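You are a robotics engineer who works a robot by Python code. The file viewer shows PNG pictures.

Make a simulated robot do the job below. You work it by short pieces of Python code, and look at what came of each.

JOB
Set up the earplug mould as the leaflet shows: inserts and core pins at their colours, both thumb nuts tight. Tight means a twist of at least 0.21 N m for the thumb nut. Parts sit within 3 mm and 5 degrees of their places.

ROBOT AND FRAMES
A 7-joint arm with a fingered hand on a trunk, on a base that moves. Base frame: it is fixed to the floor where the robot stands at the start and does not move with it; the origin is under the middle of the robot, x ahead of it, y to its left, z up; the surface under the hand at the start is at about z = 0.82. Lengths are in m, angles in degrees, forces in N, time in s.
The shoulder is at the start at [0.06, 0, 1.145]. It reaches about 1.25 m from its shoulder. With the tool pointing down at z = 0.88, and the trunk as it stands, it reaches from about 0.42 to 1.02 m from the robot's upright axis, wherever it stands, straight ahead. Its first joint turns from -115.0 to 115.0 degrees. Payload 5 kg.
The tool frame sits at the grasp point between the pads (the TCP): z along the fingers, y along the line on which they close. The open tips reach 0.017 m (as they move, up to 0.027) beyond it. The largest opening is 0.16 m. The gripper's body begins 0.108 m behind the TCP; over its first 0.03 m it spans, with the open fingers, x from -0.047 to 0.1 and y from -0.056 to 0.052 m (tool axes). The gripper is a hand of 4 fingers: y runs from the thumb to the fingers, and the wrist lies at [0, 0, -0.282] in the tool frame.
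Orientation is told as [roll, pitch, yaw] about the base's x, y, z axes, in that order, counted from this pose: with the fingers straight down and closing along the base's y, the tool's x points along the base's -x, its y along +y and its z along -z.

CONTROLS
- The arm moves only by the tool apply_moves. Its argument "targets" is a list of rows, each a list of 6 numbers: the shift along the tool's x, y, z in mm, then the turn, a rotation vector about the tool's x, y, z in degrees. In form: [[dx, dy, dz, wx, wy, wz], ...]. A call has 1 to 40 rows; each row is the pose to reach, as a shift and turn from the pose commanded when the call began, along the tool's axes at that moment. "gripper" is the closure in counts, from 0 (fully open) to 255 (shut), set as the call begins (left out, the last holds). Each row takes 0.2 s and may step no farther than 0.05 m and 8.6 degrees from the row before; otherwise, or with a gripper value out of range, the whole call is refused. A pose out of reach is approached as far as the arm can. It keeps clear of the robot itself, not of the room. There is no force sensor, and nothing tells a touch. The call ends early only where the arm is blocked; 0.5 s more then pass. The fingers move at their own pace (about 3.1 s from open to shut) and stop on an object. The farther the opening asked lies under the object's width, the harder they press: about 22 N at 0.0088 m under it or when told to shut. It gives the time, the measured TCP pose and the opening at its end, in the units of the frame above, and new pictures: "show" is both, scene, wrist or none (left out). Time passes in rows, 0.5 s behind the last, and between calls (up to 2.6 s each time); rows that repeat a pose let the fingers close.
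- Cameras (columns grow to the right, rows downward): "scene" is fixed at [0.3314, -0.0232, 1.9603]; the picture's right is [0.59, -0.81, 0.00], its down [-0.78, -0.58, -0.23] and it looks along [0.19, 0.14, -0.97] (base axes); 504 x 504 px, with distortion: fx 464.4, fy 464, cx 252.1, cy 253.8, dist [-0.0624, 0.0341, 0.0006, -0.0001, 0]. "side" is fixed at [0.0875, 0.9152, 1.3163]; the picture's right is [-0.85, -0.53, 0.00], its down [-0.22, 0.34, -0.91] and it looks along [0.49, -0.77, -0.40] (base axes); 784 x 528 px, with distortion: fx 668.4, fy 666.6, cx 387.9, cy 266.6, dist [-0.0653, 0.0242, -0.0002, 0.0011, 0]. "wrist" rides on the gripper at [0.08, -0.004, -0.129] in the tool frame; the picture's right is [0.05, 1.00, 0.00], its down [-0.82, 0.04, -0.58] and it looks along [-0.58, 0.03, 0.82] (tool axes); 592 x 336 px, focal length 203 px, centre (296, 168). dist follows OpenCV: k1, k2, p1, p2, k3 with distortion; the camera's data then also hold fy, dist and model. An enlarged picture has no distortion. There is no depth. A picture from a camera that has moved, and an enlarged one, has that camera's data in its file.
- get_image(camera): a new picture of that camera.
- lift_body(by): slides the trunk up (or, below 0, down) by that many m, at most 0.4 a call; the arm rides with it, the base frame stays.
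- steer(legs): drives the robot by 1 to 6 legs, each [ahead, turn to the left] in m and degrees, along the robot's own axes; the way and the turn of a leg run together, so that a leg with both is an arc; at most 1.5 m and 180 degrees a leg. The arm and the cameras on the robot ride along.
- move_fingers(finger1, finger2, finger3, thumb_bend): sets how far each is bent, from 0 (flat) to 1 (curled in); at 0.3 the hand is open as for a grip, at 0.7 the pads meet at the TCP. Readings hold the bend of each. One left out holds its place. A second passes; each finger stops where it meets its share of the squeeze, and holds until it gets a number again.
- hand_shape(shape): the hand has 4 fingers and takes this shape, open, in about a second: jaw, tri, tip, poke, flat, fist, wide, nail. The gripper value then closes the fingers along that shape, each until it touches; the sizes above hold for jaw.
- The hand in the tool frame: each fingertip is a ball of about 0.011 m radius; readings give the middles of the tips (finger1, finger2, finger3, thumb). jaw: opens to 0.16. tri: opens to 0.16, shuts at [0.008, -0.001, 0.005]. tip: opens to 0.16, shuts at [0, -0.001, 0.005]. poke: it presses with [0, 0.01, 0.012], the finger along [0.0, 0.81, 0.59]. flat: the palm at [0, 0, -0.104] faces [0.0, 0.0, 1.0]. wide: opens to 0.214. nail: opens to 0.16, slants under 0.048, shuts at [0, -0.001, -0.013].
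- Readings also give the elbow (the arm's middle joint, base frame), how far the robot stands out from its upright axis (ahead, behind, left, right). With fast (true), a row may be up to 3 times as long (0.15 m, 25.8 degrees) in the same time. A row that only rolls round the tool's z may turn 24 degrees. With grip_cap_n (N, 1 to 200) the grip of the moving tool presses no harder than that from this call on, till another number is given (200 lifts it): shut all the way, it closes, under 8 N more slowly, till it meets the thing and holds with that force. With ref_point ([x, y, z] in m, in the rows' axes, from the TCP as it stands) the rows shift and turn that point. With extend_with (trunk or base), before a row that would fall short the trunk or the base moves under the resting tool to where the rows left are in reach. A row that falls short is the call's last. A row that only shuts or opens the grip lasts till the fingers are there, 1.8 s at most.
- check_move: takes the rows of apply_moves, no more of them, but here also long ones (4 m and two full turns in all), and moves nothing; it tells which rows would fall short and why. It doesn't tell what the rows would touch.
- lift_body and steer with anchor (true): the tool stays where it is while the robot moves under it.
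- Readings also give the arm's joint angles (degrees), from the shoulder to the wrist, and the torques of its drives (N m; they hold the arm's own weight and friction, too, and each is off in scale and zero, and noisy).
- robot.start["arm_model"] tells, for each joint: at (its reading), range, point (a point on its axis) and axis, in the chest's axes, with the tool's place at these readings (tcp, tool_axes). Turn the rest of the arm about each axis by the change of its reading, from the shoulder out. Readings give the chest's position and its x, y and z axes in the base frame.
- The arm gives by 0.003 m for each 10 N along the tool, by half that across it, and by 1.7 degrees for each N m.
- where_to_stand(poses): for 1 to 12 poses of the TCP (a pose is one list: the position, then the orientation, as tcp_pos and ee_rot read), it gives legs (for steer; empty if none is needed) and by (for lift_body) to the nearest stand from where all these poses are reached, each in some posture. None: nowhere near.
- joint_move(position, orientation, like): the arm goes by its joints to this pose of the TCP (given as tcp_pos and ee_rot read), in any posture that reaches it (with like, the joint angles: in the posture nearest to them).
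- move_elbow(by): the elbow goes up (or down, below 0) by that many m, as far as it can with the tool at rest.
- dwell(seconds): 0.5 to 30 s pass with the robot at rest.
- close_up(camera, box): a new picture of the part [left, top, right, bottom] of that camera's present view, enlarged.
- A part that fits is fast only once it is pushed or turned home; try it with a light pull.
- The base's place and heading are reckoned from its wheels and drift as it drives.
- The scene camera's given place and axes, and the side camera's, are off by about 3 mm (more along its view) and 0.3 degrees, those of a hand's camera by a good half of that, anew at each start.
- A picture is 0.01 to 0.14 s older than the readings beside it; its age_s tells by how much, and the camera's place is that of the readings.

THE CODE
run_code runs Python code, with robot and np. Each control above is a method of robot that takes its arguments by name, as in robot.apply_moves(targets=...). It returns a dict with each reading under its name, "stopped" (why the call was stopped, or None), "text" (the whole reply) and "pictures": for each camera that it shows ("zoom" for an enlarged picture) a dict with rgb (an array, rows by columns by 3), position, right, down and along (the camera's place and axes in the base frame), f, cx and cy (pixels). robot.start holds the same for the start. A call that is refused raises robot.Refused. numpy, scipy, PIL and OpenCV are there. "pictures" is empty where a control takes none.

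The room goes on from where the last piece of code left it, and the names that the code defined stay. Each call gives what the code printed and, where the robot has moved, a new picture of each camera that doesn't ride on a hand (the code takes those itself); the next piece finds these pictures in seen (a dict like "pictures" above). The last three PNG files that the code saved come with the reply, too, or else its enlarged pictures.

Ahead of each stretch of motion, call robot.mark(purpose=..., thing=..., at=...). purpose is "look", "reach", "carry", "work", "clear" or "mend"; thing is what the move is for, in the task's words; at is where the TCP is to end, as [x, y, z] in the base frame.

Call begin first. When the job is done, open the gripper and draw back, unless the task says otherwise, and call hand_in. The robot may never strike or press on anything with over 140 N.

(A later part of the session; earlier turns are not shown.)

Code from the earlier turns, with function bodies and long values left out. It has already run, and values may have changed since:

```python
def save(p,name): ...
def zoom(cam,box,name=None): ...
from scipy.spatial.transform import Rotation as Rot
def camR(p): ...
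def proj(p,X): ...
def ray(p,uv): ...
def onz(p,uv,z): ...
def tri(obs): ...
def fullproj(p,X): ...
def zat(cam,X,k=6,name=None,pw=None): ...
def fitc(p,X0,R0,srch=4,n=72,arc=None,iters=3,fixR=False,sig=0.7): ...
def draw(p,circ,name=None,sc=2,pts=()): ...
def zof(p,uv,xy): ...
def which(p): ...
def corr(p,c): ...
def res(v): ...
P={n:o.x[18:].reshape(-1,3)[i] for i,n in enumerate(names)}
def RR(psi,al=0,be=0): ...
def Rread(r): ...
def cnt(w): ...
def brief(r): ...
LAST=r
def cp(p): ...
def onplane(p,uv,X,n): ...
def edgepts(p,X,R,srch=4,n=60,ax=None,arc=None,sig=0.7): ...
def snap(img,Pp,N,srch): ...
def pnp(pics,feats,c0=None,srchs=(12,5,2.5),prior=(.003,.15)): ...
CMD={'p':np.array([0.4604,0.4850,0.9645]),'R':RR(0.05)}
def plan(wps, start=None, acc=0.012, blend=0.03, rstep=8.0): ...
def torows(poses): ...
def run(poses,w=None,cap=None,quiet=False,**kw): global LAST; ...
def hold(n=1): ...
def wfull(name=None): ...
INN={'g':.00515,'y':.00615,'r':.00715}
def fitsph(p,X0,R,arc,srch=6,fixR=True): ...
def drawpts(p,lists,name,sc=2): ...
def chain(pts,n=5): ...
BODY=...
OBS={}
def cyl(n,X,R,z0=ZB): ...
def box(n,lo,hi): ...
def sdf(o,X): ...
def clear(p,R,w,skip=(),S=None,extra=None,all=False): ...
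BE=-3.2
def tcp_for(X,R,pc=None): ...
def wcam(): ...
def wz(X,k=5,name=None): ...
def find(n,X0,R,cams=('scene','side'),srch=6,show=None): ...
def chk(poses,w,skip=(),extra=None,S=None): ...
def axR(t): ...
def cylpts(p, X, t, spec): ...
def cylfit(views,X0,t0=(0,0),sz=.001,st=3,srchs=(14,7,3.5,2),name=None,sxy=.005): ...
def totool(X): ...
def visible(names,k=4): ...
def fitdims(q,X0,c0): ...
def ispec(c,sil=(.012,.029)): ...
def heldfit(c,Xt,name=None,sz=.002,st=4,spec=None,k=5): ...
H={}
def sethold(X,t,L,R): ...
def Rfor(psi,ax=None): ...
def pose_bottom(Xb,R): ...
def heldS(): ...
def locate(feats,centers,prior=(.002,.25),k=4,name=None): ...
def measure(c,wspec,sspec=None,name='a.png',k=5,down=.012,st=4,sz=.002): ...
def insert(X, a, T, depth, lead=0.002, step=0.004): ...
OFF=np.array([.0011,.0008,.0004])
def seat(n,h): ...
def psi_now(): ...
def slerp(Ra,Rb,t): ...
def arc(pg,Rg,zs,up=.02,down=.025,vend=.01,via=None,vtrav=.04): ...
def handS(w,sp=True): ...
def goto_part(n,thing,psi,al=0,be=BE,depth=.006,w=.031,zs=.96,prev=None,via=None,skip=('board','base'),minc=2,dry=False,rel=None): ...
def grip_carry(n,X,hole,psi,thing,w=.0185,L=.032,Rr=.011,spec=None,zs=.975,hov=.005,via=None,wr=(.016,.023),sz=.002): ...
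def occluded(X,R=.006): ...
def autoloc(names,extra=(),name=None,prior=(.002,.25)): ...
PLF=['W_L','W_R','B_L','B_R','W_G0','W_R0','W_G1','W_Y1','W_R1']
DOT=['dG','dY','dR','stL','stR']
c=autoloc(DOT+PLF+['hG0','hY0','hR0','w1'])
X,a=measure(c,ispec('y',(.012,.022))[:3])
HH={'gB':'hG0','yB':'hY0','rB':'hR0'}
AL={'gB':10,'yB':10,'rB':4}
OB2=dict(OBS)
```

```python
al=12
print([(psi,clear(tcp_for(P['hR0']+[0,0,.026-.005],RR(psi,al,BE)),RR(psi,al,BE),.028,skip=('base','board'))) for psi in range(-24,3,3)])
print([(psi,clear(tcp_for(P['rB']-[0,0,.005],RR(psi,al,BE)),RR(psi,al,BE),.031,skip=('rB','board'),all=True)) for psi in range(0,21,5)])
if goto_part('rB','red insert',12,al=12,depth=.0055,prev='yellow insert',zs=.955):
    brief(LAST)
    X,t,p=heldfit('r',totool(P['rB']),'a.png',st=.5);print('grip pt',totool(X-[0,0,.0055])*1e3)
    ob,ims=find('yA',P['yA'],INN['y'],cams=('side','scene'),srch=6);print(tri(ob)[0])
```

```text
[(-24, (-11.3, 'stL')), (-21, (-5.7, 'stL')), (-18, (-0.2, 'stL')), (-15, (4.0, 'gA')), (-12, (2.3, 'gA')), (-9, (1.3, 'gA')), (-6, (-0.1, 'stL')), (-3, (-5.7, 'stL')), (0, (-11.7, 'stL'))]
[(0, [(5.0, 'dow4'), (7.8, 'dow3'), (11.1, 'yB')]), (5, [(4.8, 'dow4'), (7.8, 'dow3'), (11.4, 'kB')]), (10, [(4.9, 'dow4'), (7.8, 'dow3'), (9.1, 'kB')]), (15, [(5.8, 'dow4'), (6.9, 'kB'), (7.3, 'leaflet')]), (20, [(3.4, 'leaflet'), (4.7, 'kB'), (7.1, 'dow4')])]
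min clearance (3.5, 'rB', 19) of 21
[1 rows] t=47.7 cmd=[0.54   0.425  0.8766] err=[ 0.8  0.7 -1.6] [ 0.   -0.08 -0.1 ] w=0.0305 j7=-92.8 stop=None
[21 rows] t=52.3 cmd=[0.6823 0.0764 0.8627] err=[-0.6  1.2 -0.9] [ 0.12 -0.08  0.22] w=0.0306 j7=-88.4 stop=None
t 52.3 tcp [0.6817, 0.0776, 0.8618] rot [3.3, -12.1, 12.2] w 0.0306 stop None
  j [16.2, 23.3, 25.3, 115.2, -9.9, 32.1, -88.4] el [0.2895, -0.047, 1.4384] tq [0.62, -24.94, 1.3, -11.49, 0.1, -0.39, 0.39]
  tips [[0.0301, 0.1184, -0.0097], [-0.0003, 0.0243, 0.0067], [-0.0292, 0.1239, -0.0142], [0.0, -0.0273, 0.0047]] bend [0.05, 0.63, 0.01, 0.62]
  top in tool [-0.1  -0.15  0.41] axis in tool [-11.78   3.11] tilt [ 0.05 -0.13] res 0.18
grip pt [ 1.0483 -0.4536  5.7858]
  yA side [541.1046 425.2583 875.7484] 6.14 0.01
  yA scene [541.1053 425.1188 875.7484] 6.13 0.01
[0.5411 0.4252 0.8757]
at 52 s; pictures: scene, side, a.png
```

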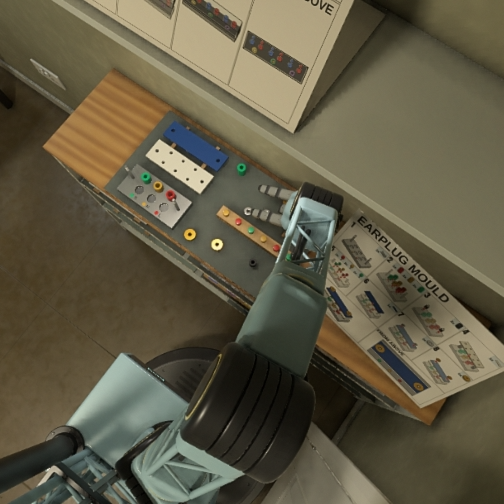

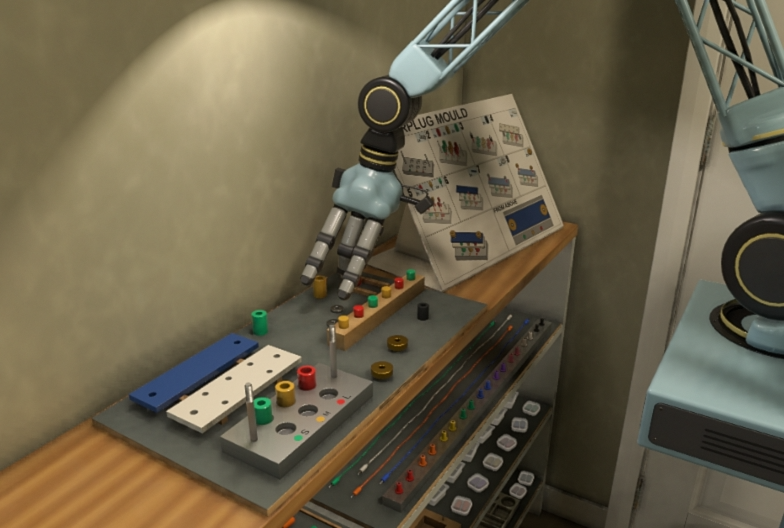

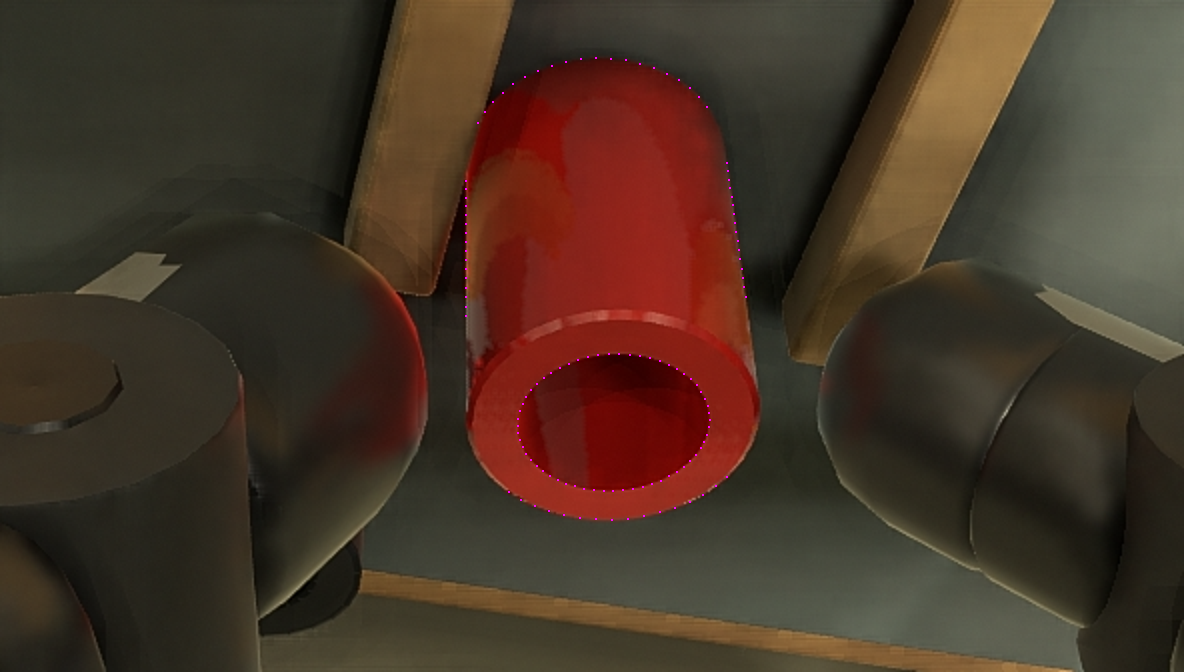

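```python
def Rfor(psi,ax=None):
    # yaw psi of the pinch line, with the held axis upright
    a=H['ax'] if ax is None else ax;y=np.array([0,1.,0]);y=y-a*(y@a);y/=np.linalg.norm(y);Tm=np.c_[np.cross(y,a),y,a]
    return Rot.from_euler('z',psi,degrees=True).as_matrix()@Tm.T
if grip_carry('rB',X,'hR0',-14,'red insert',w=.019):
    brief(LAST)
    c=autoloc(DOT+PLF+['hG0','hY0','w1'])
    X,a=measure(c,ispec('r'));print(P['hR0'])
```

```text
[1 rows] t=53.4 cmd=[0.6823 0.0764 0.8627] err=[-0.8  1.  -0.7] [ 0.12 -0.08  0.22] w=0.0215 j7=-88.4 stop=None
  bend [0.03, 0.66, 0.06, 0.64]
  top in tool [-0.18  0.25 -0.23] axis in tool [-11.68   3.24] tilt [-0.05 -0.26] res 0.19
min clearance (4.9, 'base', 20) of 21
[21 rows] t=58.0 cmd=[0.5071 0.3838 0.8898] err=[-0.5 -0.2 -0.2] [0.11 0.44 0.17] w=0.02 j7=-9.2 stop=None
  bend [0.12, 0.66, 0.12, 0.65]
t 58.0 tcp [0.5066, 0.3836, 0.8896] rot [3.3, -11.3, -14.5] w 0.02 stop None
  j [-20.8, 19.0, 27.7, 117.7, -27.1, 39.8, -9.2] el [0.2376, 0.0907, 1.4587] tq [1.45, -23.53, 1.32, -11.78, -0.2, -0.35, 0.52]
  tips [[0.0293, 0.1115, -0.0047], [-0.0002, 0.0196, 0.0061], [-0.0308, 0.1127, -0.0048], [0.0008, -0.0226, 0.004]] bend [0.12, 0.66, 0.12, 0.65]
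  feats ['dG', 'dY', 'dR', 'stR', 'W_R', 'B_R', 'W_R0', 'W_Y1', 'W_R1', 'hG0', 'hY0']
  pnp [ 1.54 -1.34  0.86] [-0.02  0.35  0.29] res 0.2 n 18
  top [509.52 384.14 890.26] bottom [509.27 384.08 858.26] tilt [-0.11  0.46] res 0.18 | in tool [-0.23  0.41  0.18] [-11.75   3.35]
[0.5084 0.3848 0.8534]
at 58 s; pictures: scene, side, b.png, c.png, a.png
```

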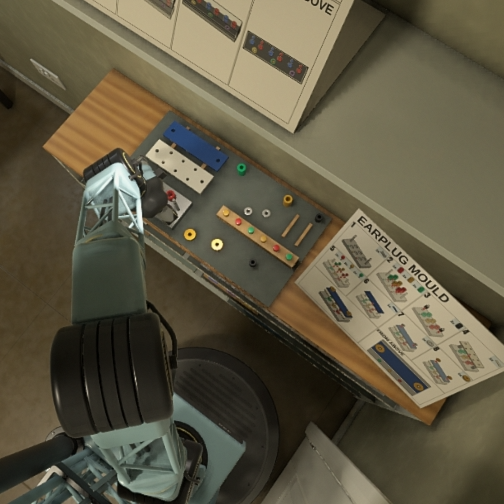

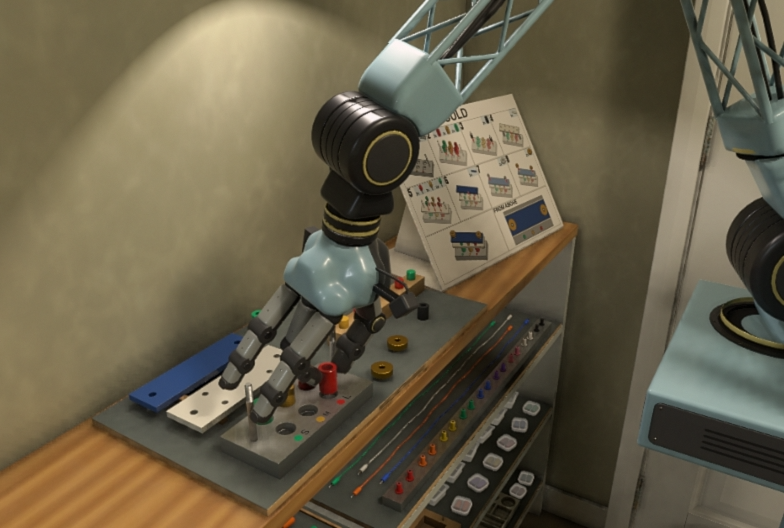

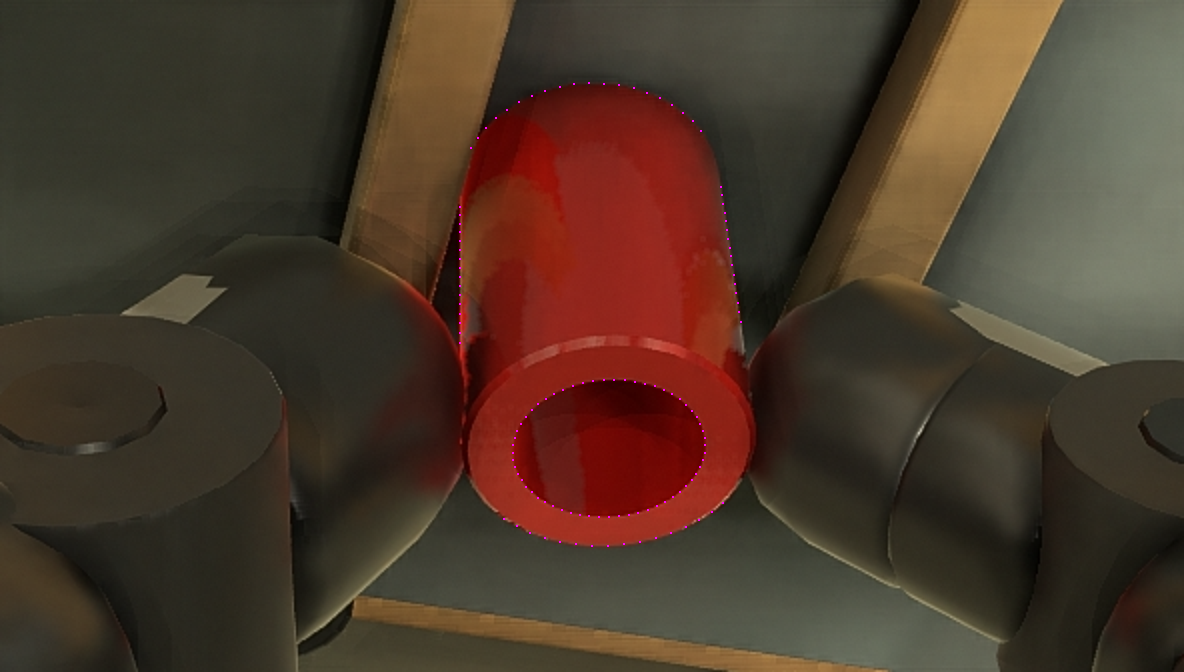

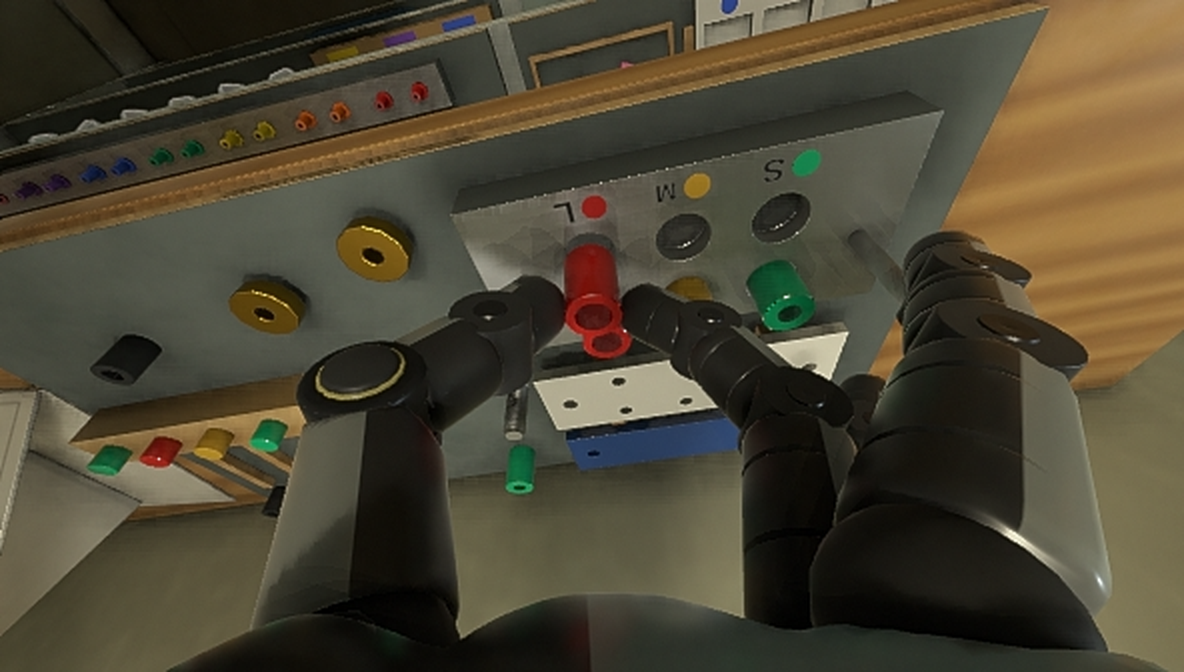

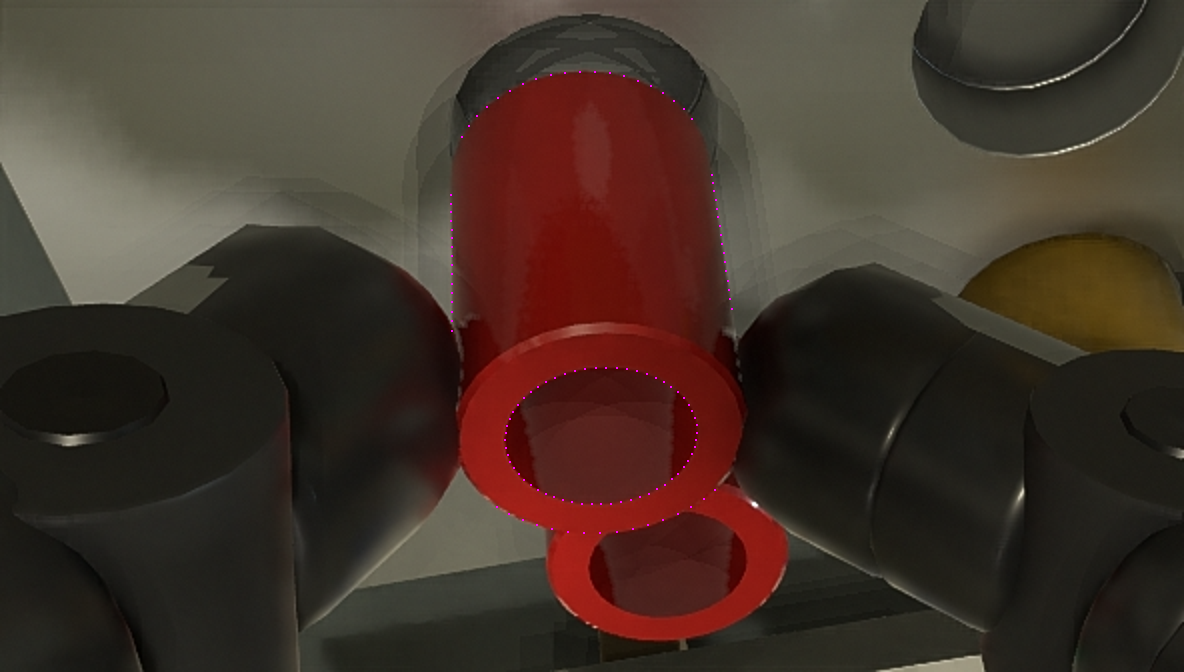

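```python
def check_in(hole,col,feats,d=.022):
    c=autoloc(feats);X,a=measure(c,ispec(col,(.012,d))[:3]);B=X-a*H['L']
    ok=np.linalg.norm((B-P[hole])[:2])<.0014 and B[2]<P[hole][2]-.003;print('  in hole:',ok,((B-P[hole])*1e3).round(1));return ok
r=run(insert(X,a,P['hR0'],.006))
if check_in('hR0','r',DOT+PLF+['hG0','hY0']):
    seat('rB','hR0')
    print([(psi,clear(tcp_for(P['gB']-[0,0,.005],RR(psi,9,BE)),RR(psi,9,BE),.031,skip=('gB','board'),all=True)) for psi in range(0,21,5)])
    if goto_part('gB','green insert',9,al=9,depth=.005,prev='red insert',zs=.975,rel=.028):
        X,t,p=heldfit('g',totool(P['gB']),'b.png',st=.5);print('grip pt',totool(X-[0,0,.005])*1e3)
        ob,ims=find('rB',P['rB'],INN['r'],cams=('side','scene'),srch=6);print(tri(ob)[0])
```

```text
[5 rows] t=59.3 cmd=[0.506  0.3845 0.8789] err=[-0.3 -0.2 -0.1] [-0.11  0.1   0.09] w=0.02 j7=-7.0 stop=None
  feats ['dG', 'dY', 'dR', 'stR', 'W_R', 'B_R', 'W_R0', 'W_Y1', 'W_R1', 'hG0', 'hY0']
  pnp [ 0.47 -0.68  0.77] [-0.24  0.12  0.28] res 0.2 n 18
  top [508.08 385.03 879.54] bottom [508.46 384.87 847.54] tilt [-0.28 -0.67] res 0.19 | in tool [-0.45  0.43  0.54] [-11.32   3.31]
  in hole: True [ 0.   0.  -5.9]
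[(0, [(-2.4, 'blue'), (5.7, 'dow1'), (7.4, 'wall')]), (5, [(-2.4, 'blue'), (5.6, 'dow1'), (8.7, 'white')]), (10, [(-0.8, 'blue'), (2.0, 'white'), (5.6, 'dow1')]), (15, [(-2.1, 'white'), (4.6, 'blue'), (5.6, 'dow1')]), (20, [(-2.4, 'white'), (5.5, 'wall'), (6.3, 'dow1')])]
min clearance (3.5, 'gB', 16) of 18
[1 rows] t=60.8 cmd=[0.506  0.3845 0.8789] err=[-0.1 -0.7  0.1] [-0.11  0.1   0.09] w=0.0275 j7=-7.0 stop=None
[18 rows] t=64.8 cmd=[0.7051 0.2878 0.8632] err=[ 0.6  0.4 -0.9] [-0.13  0.18 -0.12] w=0.0301 j7=-57.6 stop=None
  top in tool [ 0.14 -0.06  0.92] axis in tool [-8.68  2.9 ] tilt [ 0.3  -0.25] res 0.17
grip pt [ 0.9226 -0.3326  5.8527]
  rB side [507.7904 385.1136 875.7342] 7.13 0.03
  rB scene [507.7792 384.9992 875.7342] 7.1 0.03
[0.5078 0.385  0.8757]
at 65 s; pictures: scene, side, a.png, b.png
```

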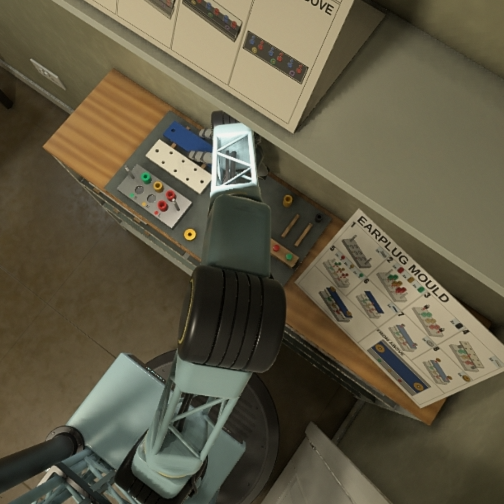

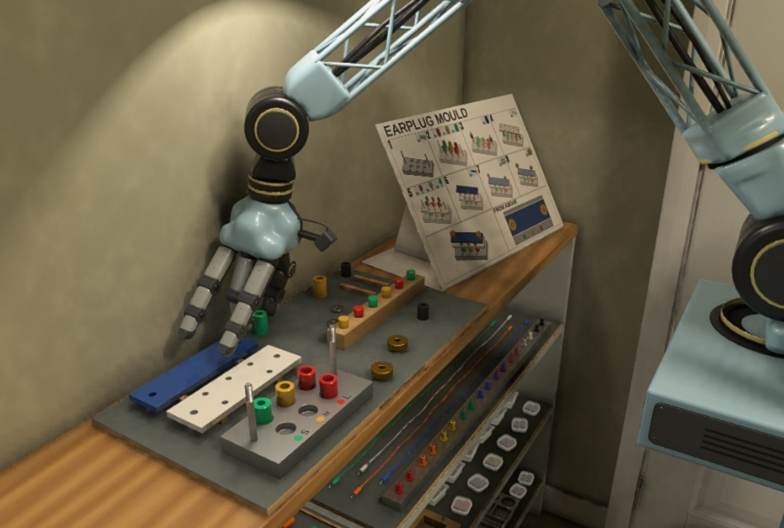

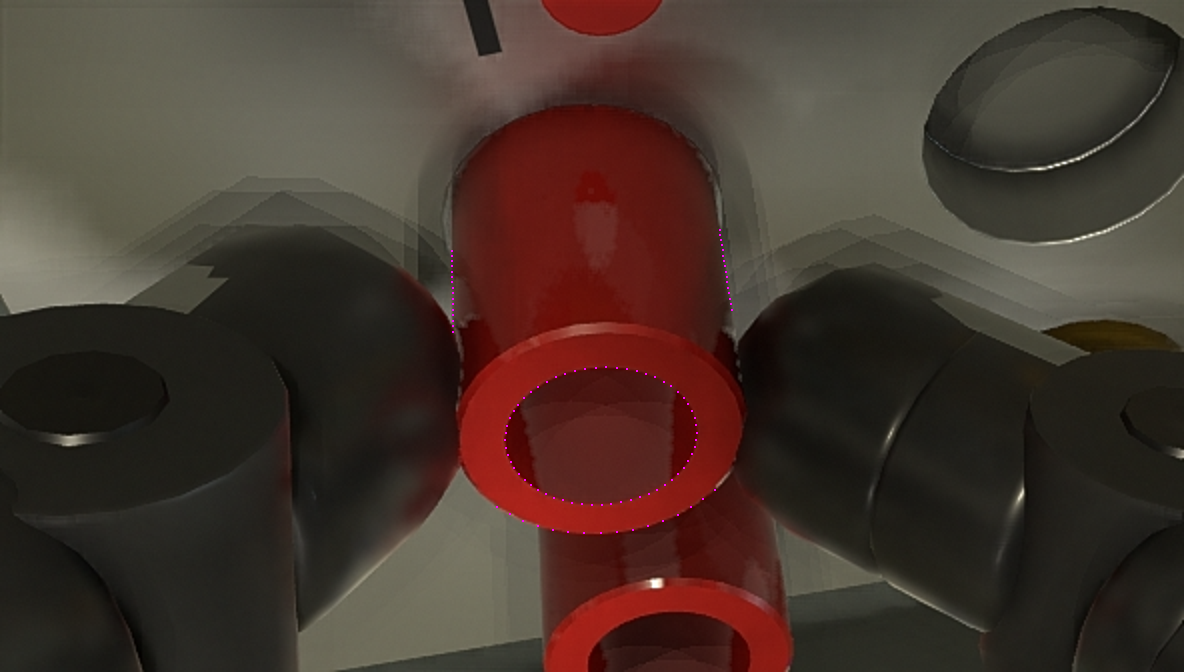

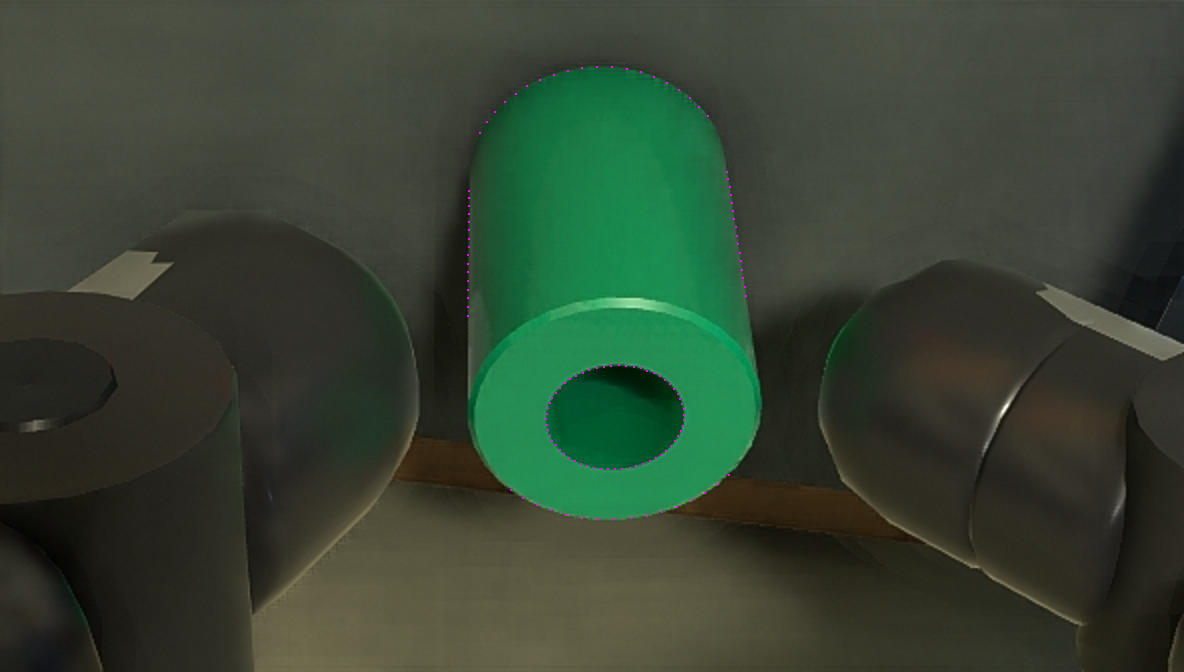

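```python
def grip_carry(n,X,hole,psi,thing,w=.019,L=.032,Rr=.011,spec=None,zs=.975,hov=.005,via=None,wr=(.016,.023),sz=.002,skip=()):
    r=run(hold(1),w=w,cap=5);print('  bend',r['bend'])
    X,t,p=heldfit(n[0],totool(X),'b.png',st=2,spec=spec,sz=sz)
    if not wr[0]<r['grip_width']<wr[1]: print('GRIP?');return False
    sethold(X,t,L,Rr);OBS.pop(n,None)
    Rp=Rfor(psi);ph=pose_bottom(P[hole]+[0,0,hov],Rp);ps=arc(ph,Rp,zs,down=.02,vend=.012,via=via)
    m=chk(ps[1:],w,skip=('board',)+tuple(skip),extra=heldS())
    if m<1.5: print('NOT RUN');return False
    robot.mark(purpose='carry',thing=thing,at=list(ph-[0,0,.012]));r=run(ps);print('  bend',r['bend']);wfull('c.png');return True
if grip_carry('gB',X,'hG0',12,'green insert'):
    c=autoloc(DOT+PLF+['hY0'])
    X,a=measure(c,ispec('g'));print(P['hG0'])
```

```text
[1 rows] t=65.9 cmd=[0.7051 0.2878 0.8632] err=[ 0.6  0.3 -0.5] [-0.11  0.08 -0.02] w=0.0195 j7=-57.6 stop=None
  bend [0.06, 0.66, 0.07, 0.65]
  top in tool [-0.02  0.21  0.52] axis in tool [-8.65  2.84] tilt [ 0.36 -0.26] res 0.02
min clearance (4.9, 'base', 16) of 17
[18 rows] t=70.0 cmd=[0.5068 0.4637 0.8905] err=[ 0.9  0.1 -0. ] [0.18 0.23 0.07] w=0.0206 j7=-34.6 stop=None
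  bend [0.11, 0.66, 0.1, 0.65]
  feats ['dG', 'dY', 'dR', 'stL', 'stR', 'W_L', 'B_L', 'W_G0', 'W_G1', 'hY0']
  pnp [ 0.96 -1.1   0.44] [-0.03  0.19  0.17] res 0.2 n 21
  top [508.51 464.1  890.56] bottom [508.87 464.46 858.56] tilt [ 0.65 -0.63] res 0.19 | in tool [-0.13  0.35  0.53] [-7.72  2.35]
[0.508  0.4648 0.8534]
at 70 s; pictures: scene, side, b.png, c.png, a.png
```

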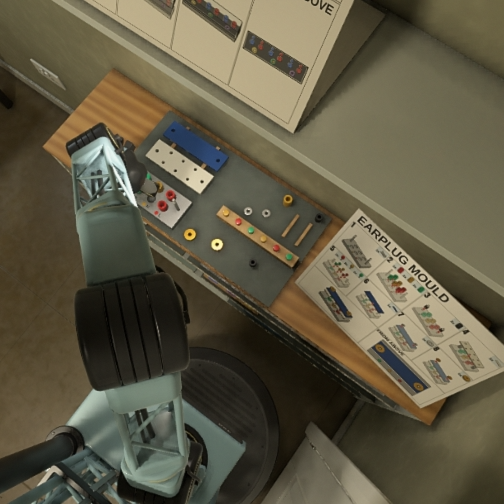

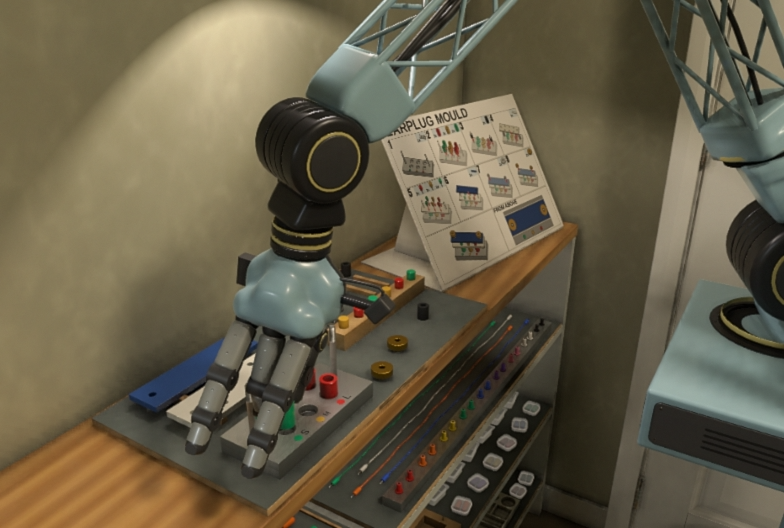

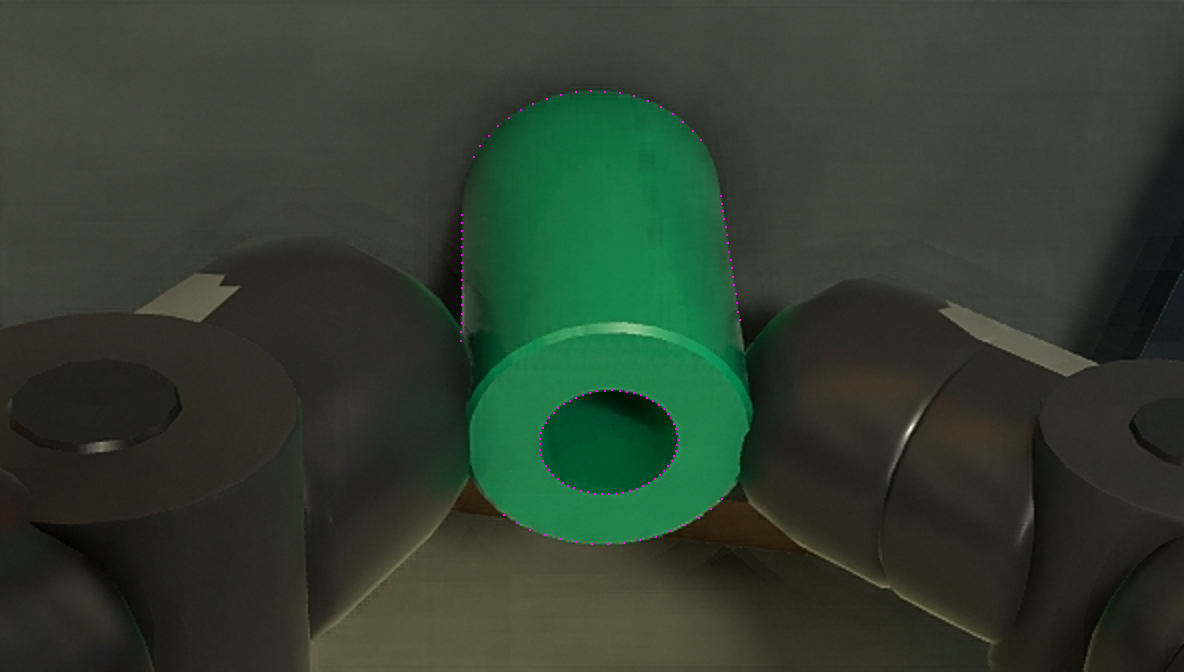

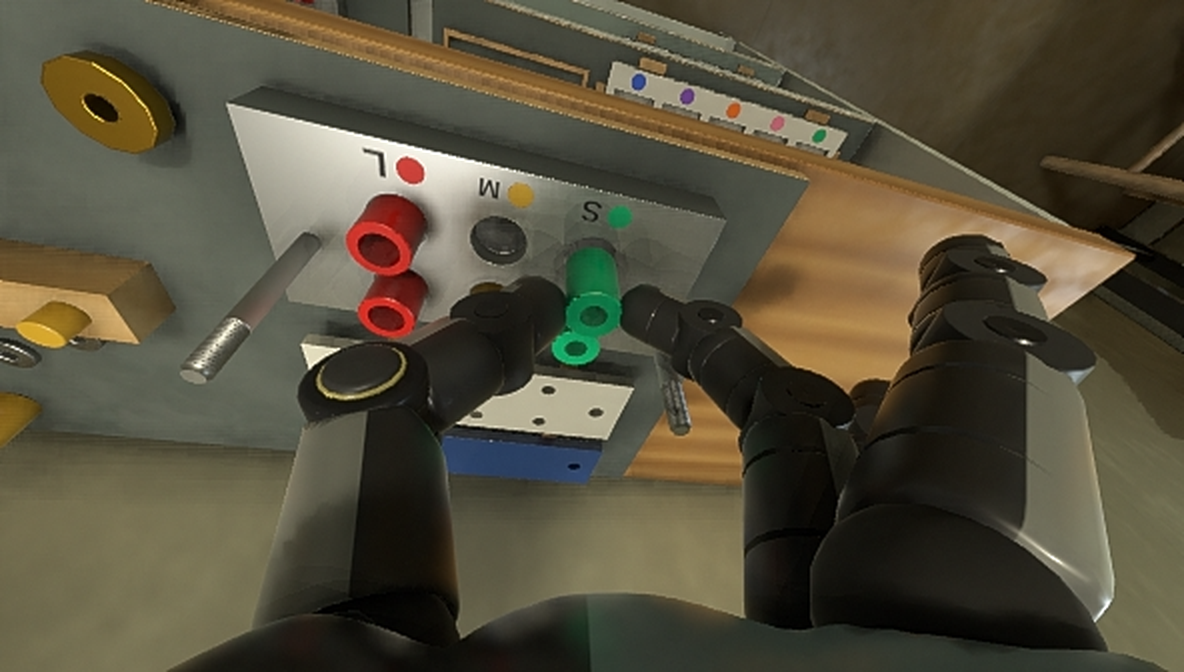

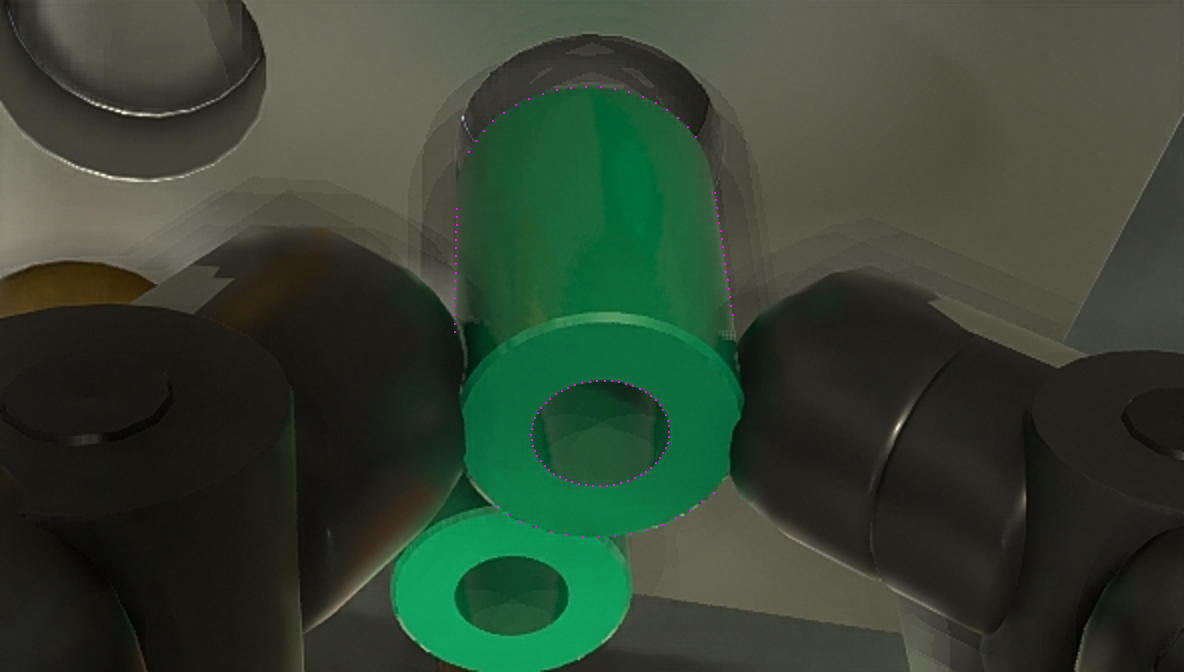

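```python
r=run(insert(X,a,P['hG0'],.007))
if check_in('hG0','g',DOT+PLF+['hY0']):
    seat('gB','hG0')
    if goto_part('yB','yellow insert',10,al=10,depth=.0055,prev='green insert',zs=.97):
        X,t,p=heldfit('y',totool(P['yB']),'b.png',st=.5);print('grip pt',totool(X-[0,0,.005])*1e3)
        ob,ims=find('gB',P['gB'],INN['g'],cams=('side','scene'),srch=6);print(tri(ob)[0])
```

```text
[5 rows] t=71.5 cmd=[0.5063 0.4645 0.8784] err=[-0.5  0.3 -0. ] [0.23 0.08 0.09] w=0.0199 j7=-33.9 stop=None
  feats ['dG', 'dY', 'dR', 'stL', 'stR', 'W_L', 'B_L', 'W_G0', 'W_G1', 'W_Y1', 'hY0']
  pnp [ 1.01 -0.53  0.79] [-0.05  0.    0.17] res 0.2 n 22
  top [508.14 465.06 879.01] bottom [508.36 465.13 847.01] tilt [ 0.13 -0.4 ] res 0.18 | in tool [0.18 0.17 0.55] [-7.48  2.24]
  in hole: True [ 0.4  0.3 -6.4]
min clearance (3.5, 'yB', 20) of 22
[1 rows] t=73.0 cmd=[0.5063 0.4645 0.8784] err=[-0.4  0.2  0.2] [0.23 0.08 0.09] w=0.0307 j7=-33.9 stop=None
[22 rows] t=77.8 cmd=[0.7054 0.1432 0.8627] err=[ 0.3 -0.7  0.9] [-0.21  0.06 -0.03] w=0.0307 j7=-74.1 stop=None
  top in tool [ 0.03 -0.34  0.67] axis in tool [-9.65  2.82] tilt [ 0.38 -0.24] res 0.16
grip pt [ 0.8972 -0.6194  5.5891]
  gB side [508.8758 465.3655 875.7367] 5.14 0.02
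  gB scene [508.8904 465.1851 875.7367] 5.1 0.03
[0.5089 0.4653 0.8756]
at 78 s; pictures: scene, side, a.png, b.png
```

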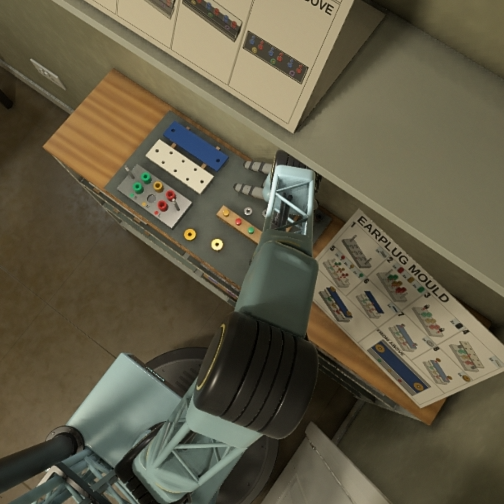

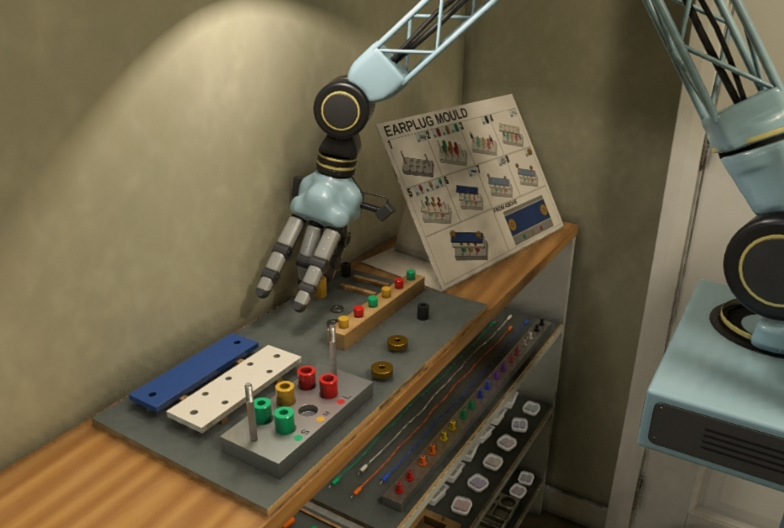

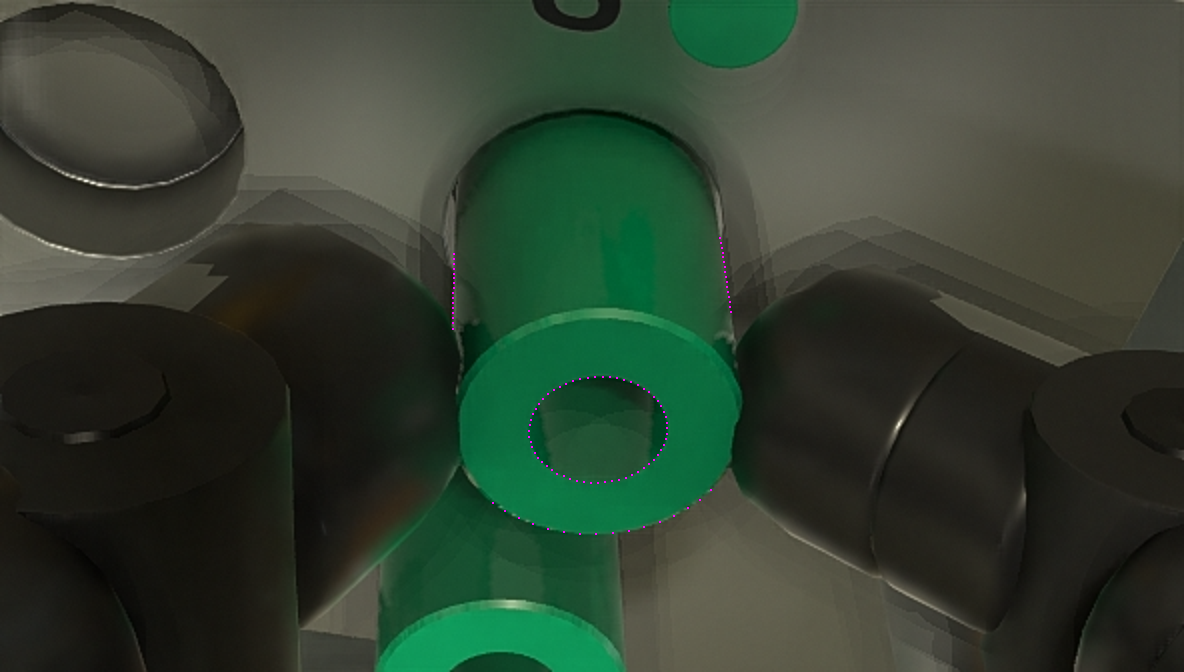

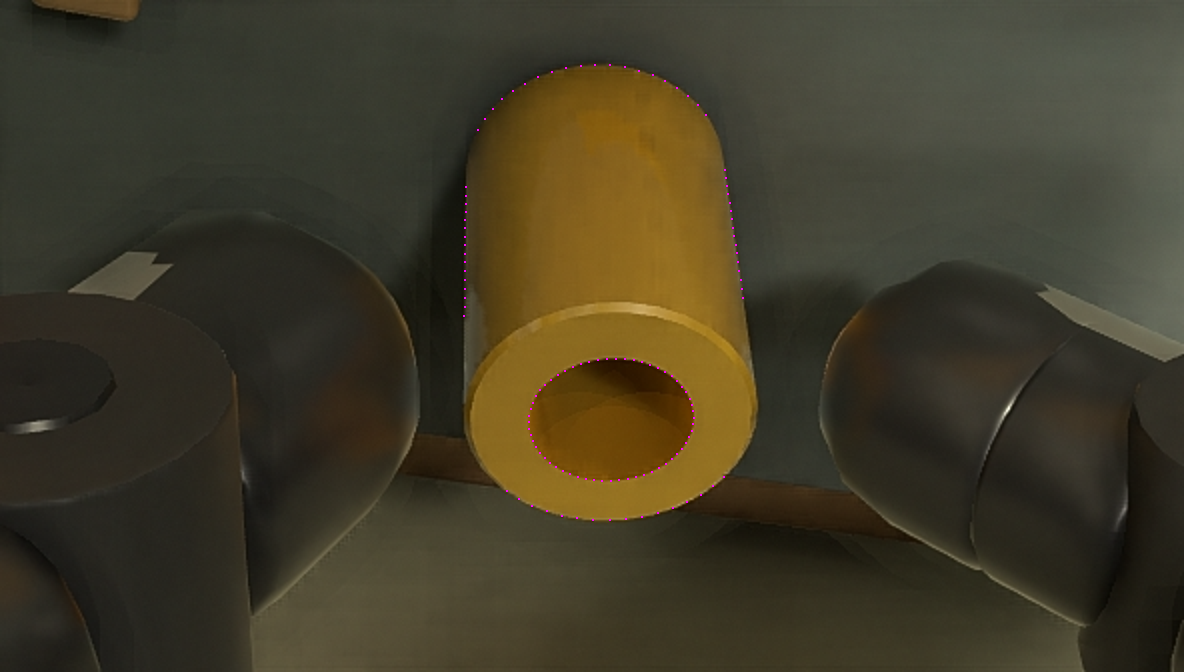

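```python
sethold(X,t,.032,.011)
for psi in range(34,47,2):
    R=Rfor(psi);print(psi,clear(pose_bottom(P['hY0']-[0,0,.0045],R)+OFF,R,.025,skip=('board','base'),all=True))
if grip_carry('yB',X,'hY0',40,'yellow insert'):
    c=autoloc(DOT+PLF)
    X,a=measure(c,ispec('y'));print(P['hY0'])
```

```text
34 [(-1.3, 'stR'), (0.7, 'rB'), (2.3, 'gB')]
36 [(0.5, 'stR'), (1.4, 'rB'), (2.9, 'rA')]
38 [(2.3, 'rB'), (2.5, 'stR'), (2.7, 'rA')]
40 [(2.1, 'yA'), (2.6, 'rA'), (3.1, 'rB')]
42 [(1.3, 'yA'), (2.6, 'rA'), (3.9, 'rB')]
44 [(0.5, 'yA'), (2.6, 'rA'), (4.8, 'rB')]
46 [(-0.4, 'yA'), (2.7, 'rA'), (5.7, 'rB')]
[1 rows] t=78.9 cmd=[0.7054 0.1432 0.8627] err=[ 0.3 -0.7  1. ] [-0.21  0.06 -0.03] w=0.0203 j7=-74.1 stop=None
  bend [0.04, 0.66, 0.05, 0.64]
  top in tool [-0.04  0.15  0.64] axis in tool [-9.67  3.41] tilt [-0.21 -0.32] res 0.03
min clearance (4.9, 'base', 18) of 19
[20 rows] t=83.3 cmd=[0.5071 0.4238 0.8906] err=[ 0.5  0.4 -0.6] [ 0.03  0.18 -0.29] w=0.0184 j7=-69.2 stop=None
  bend [0.04, 0.65, 0.04, 0.65]
  feats ['dG', 'dY', 'dR', 'stL', 'stR', 'W_L', 'W_R', 'B_L', 'B_R', 'W_G0', 'W_G1']
  pnp [ 1.17 -0.34  0.67] [-0.14  0.05 -0.11] res 0.2 n 17
  top [509.13 424.61 889.94] bottom [509.8  425.06 857.95] tilt [ 0.81 -1.19] res 0.18 | in tool [-0.03  0.7   1.61] [-8.13  3.47]
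[0.5082 0.4248 0.8534]
at 83 s; pictures: scene, side, b.png, c.png, a.png
```

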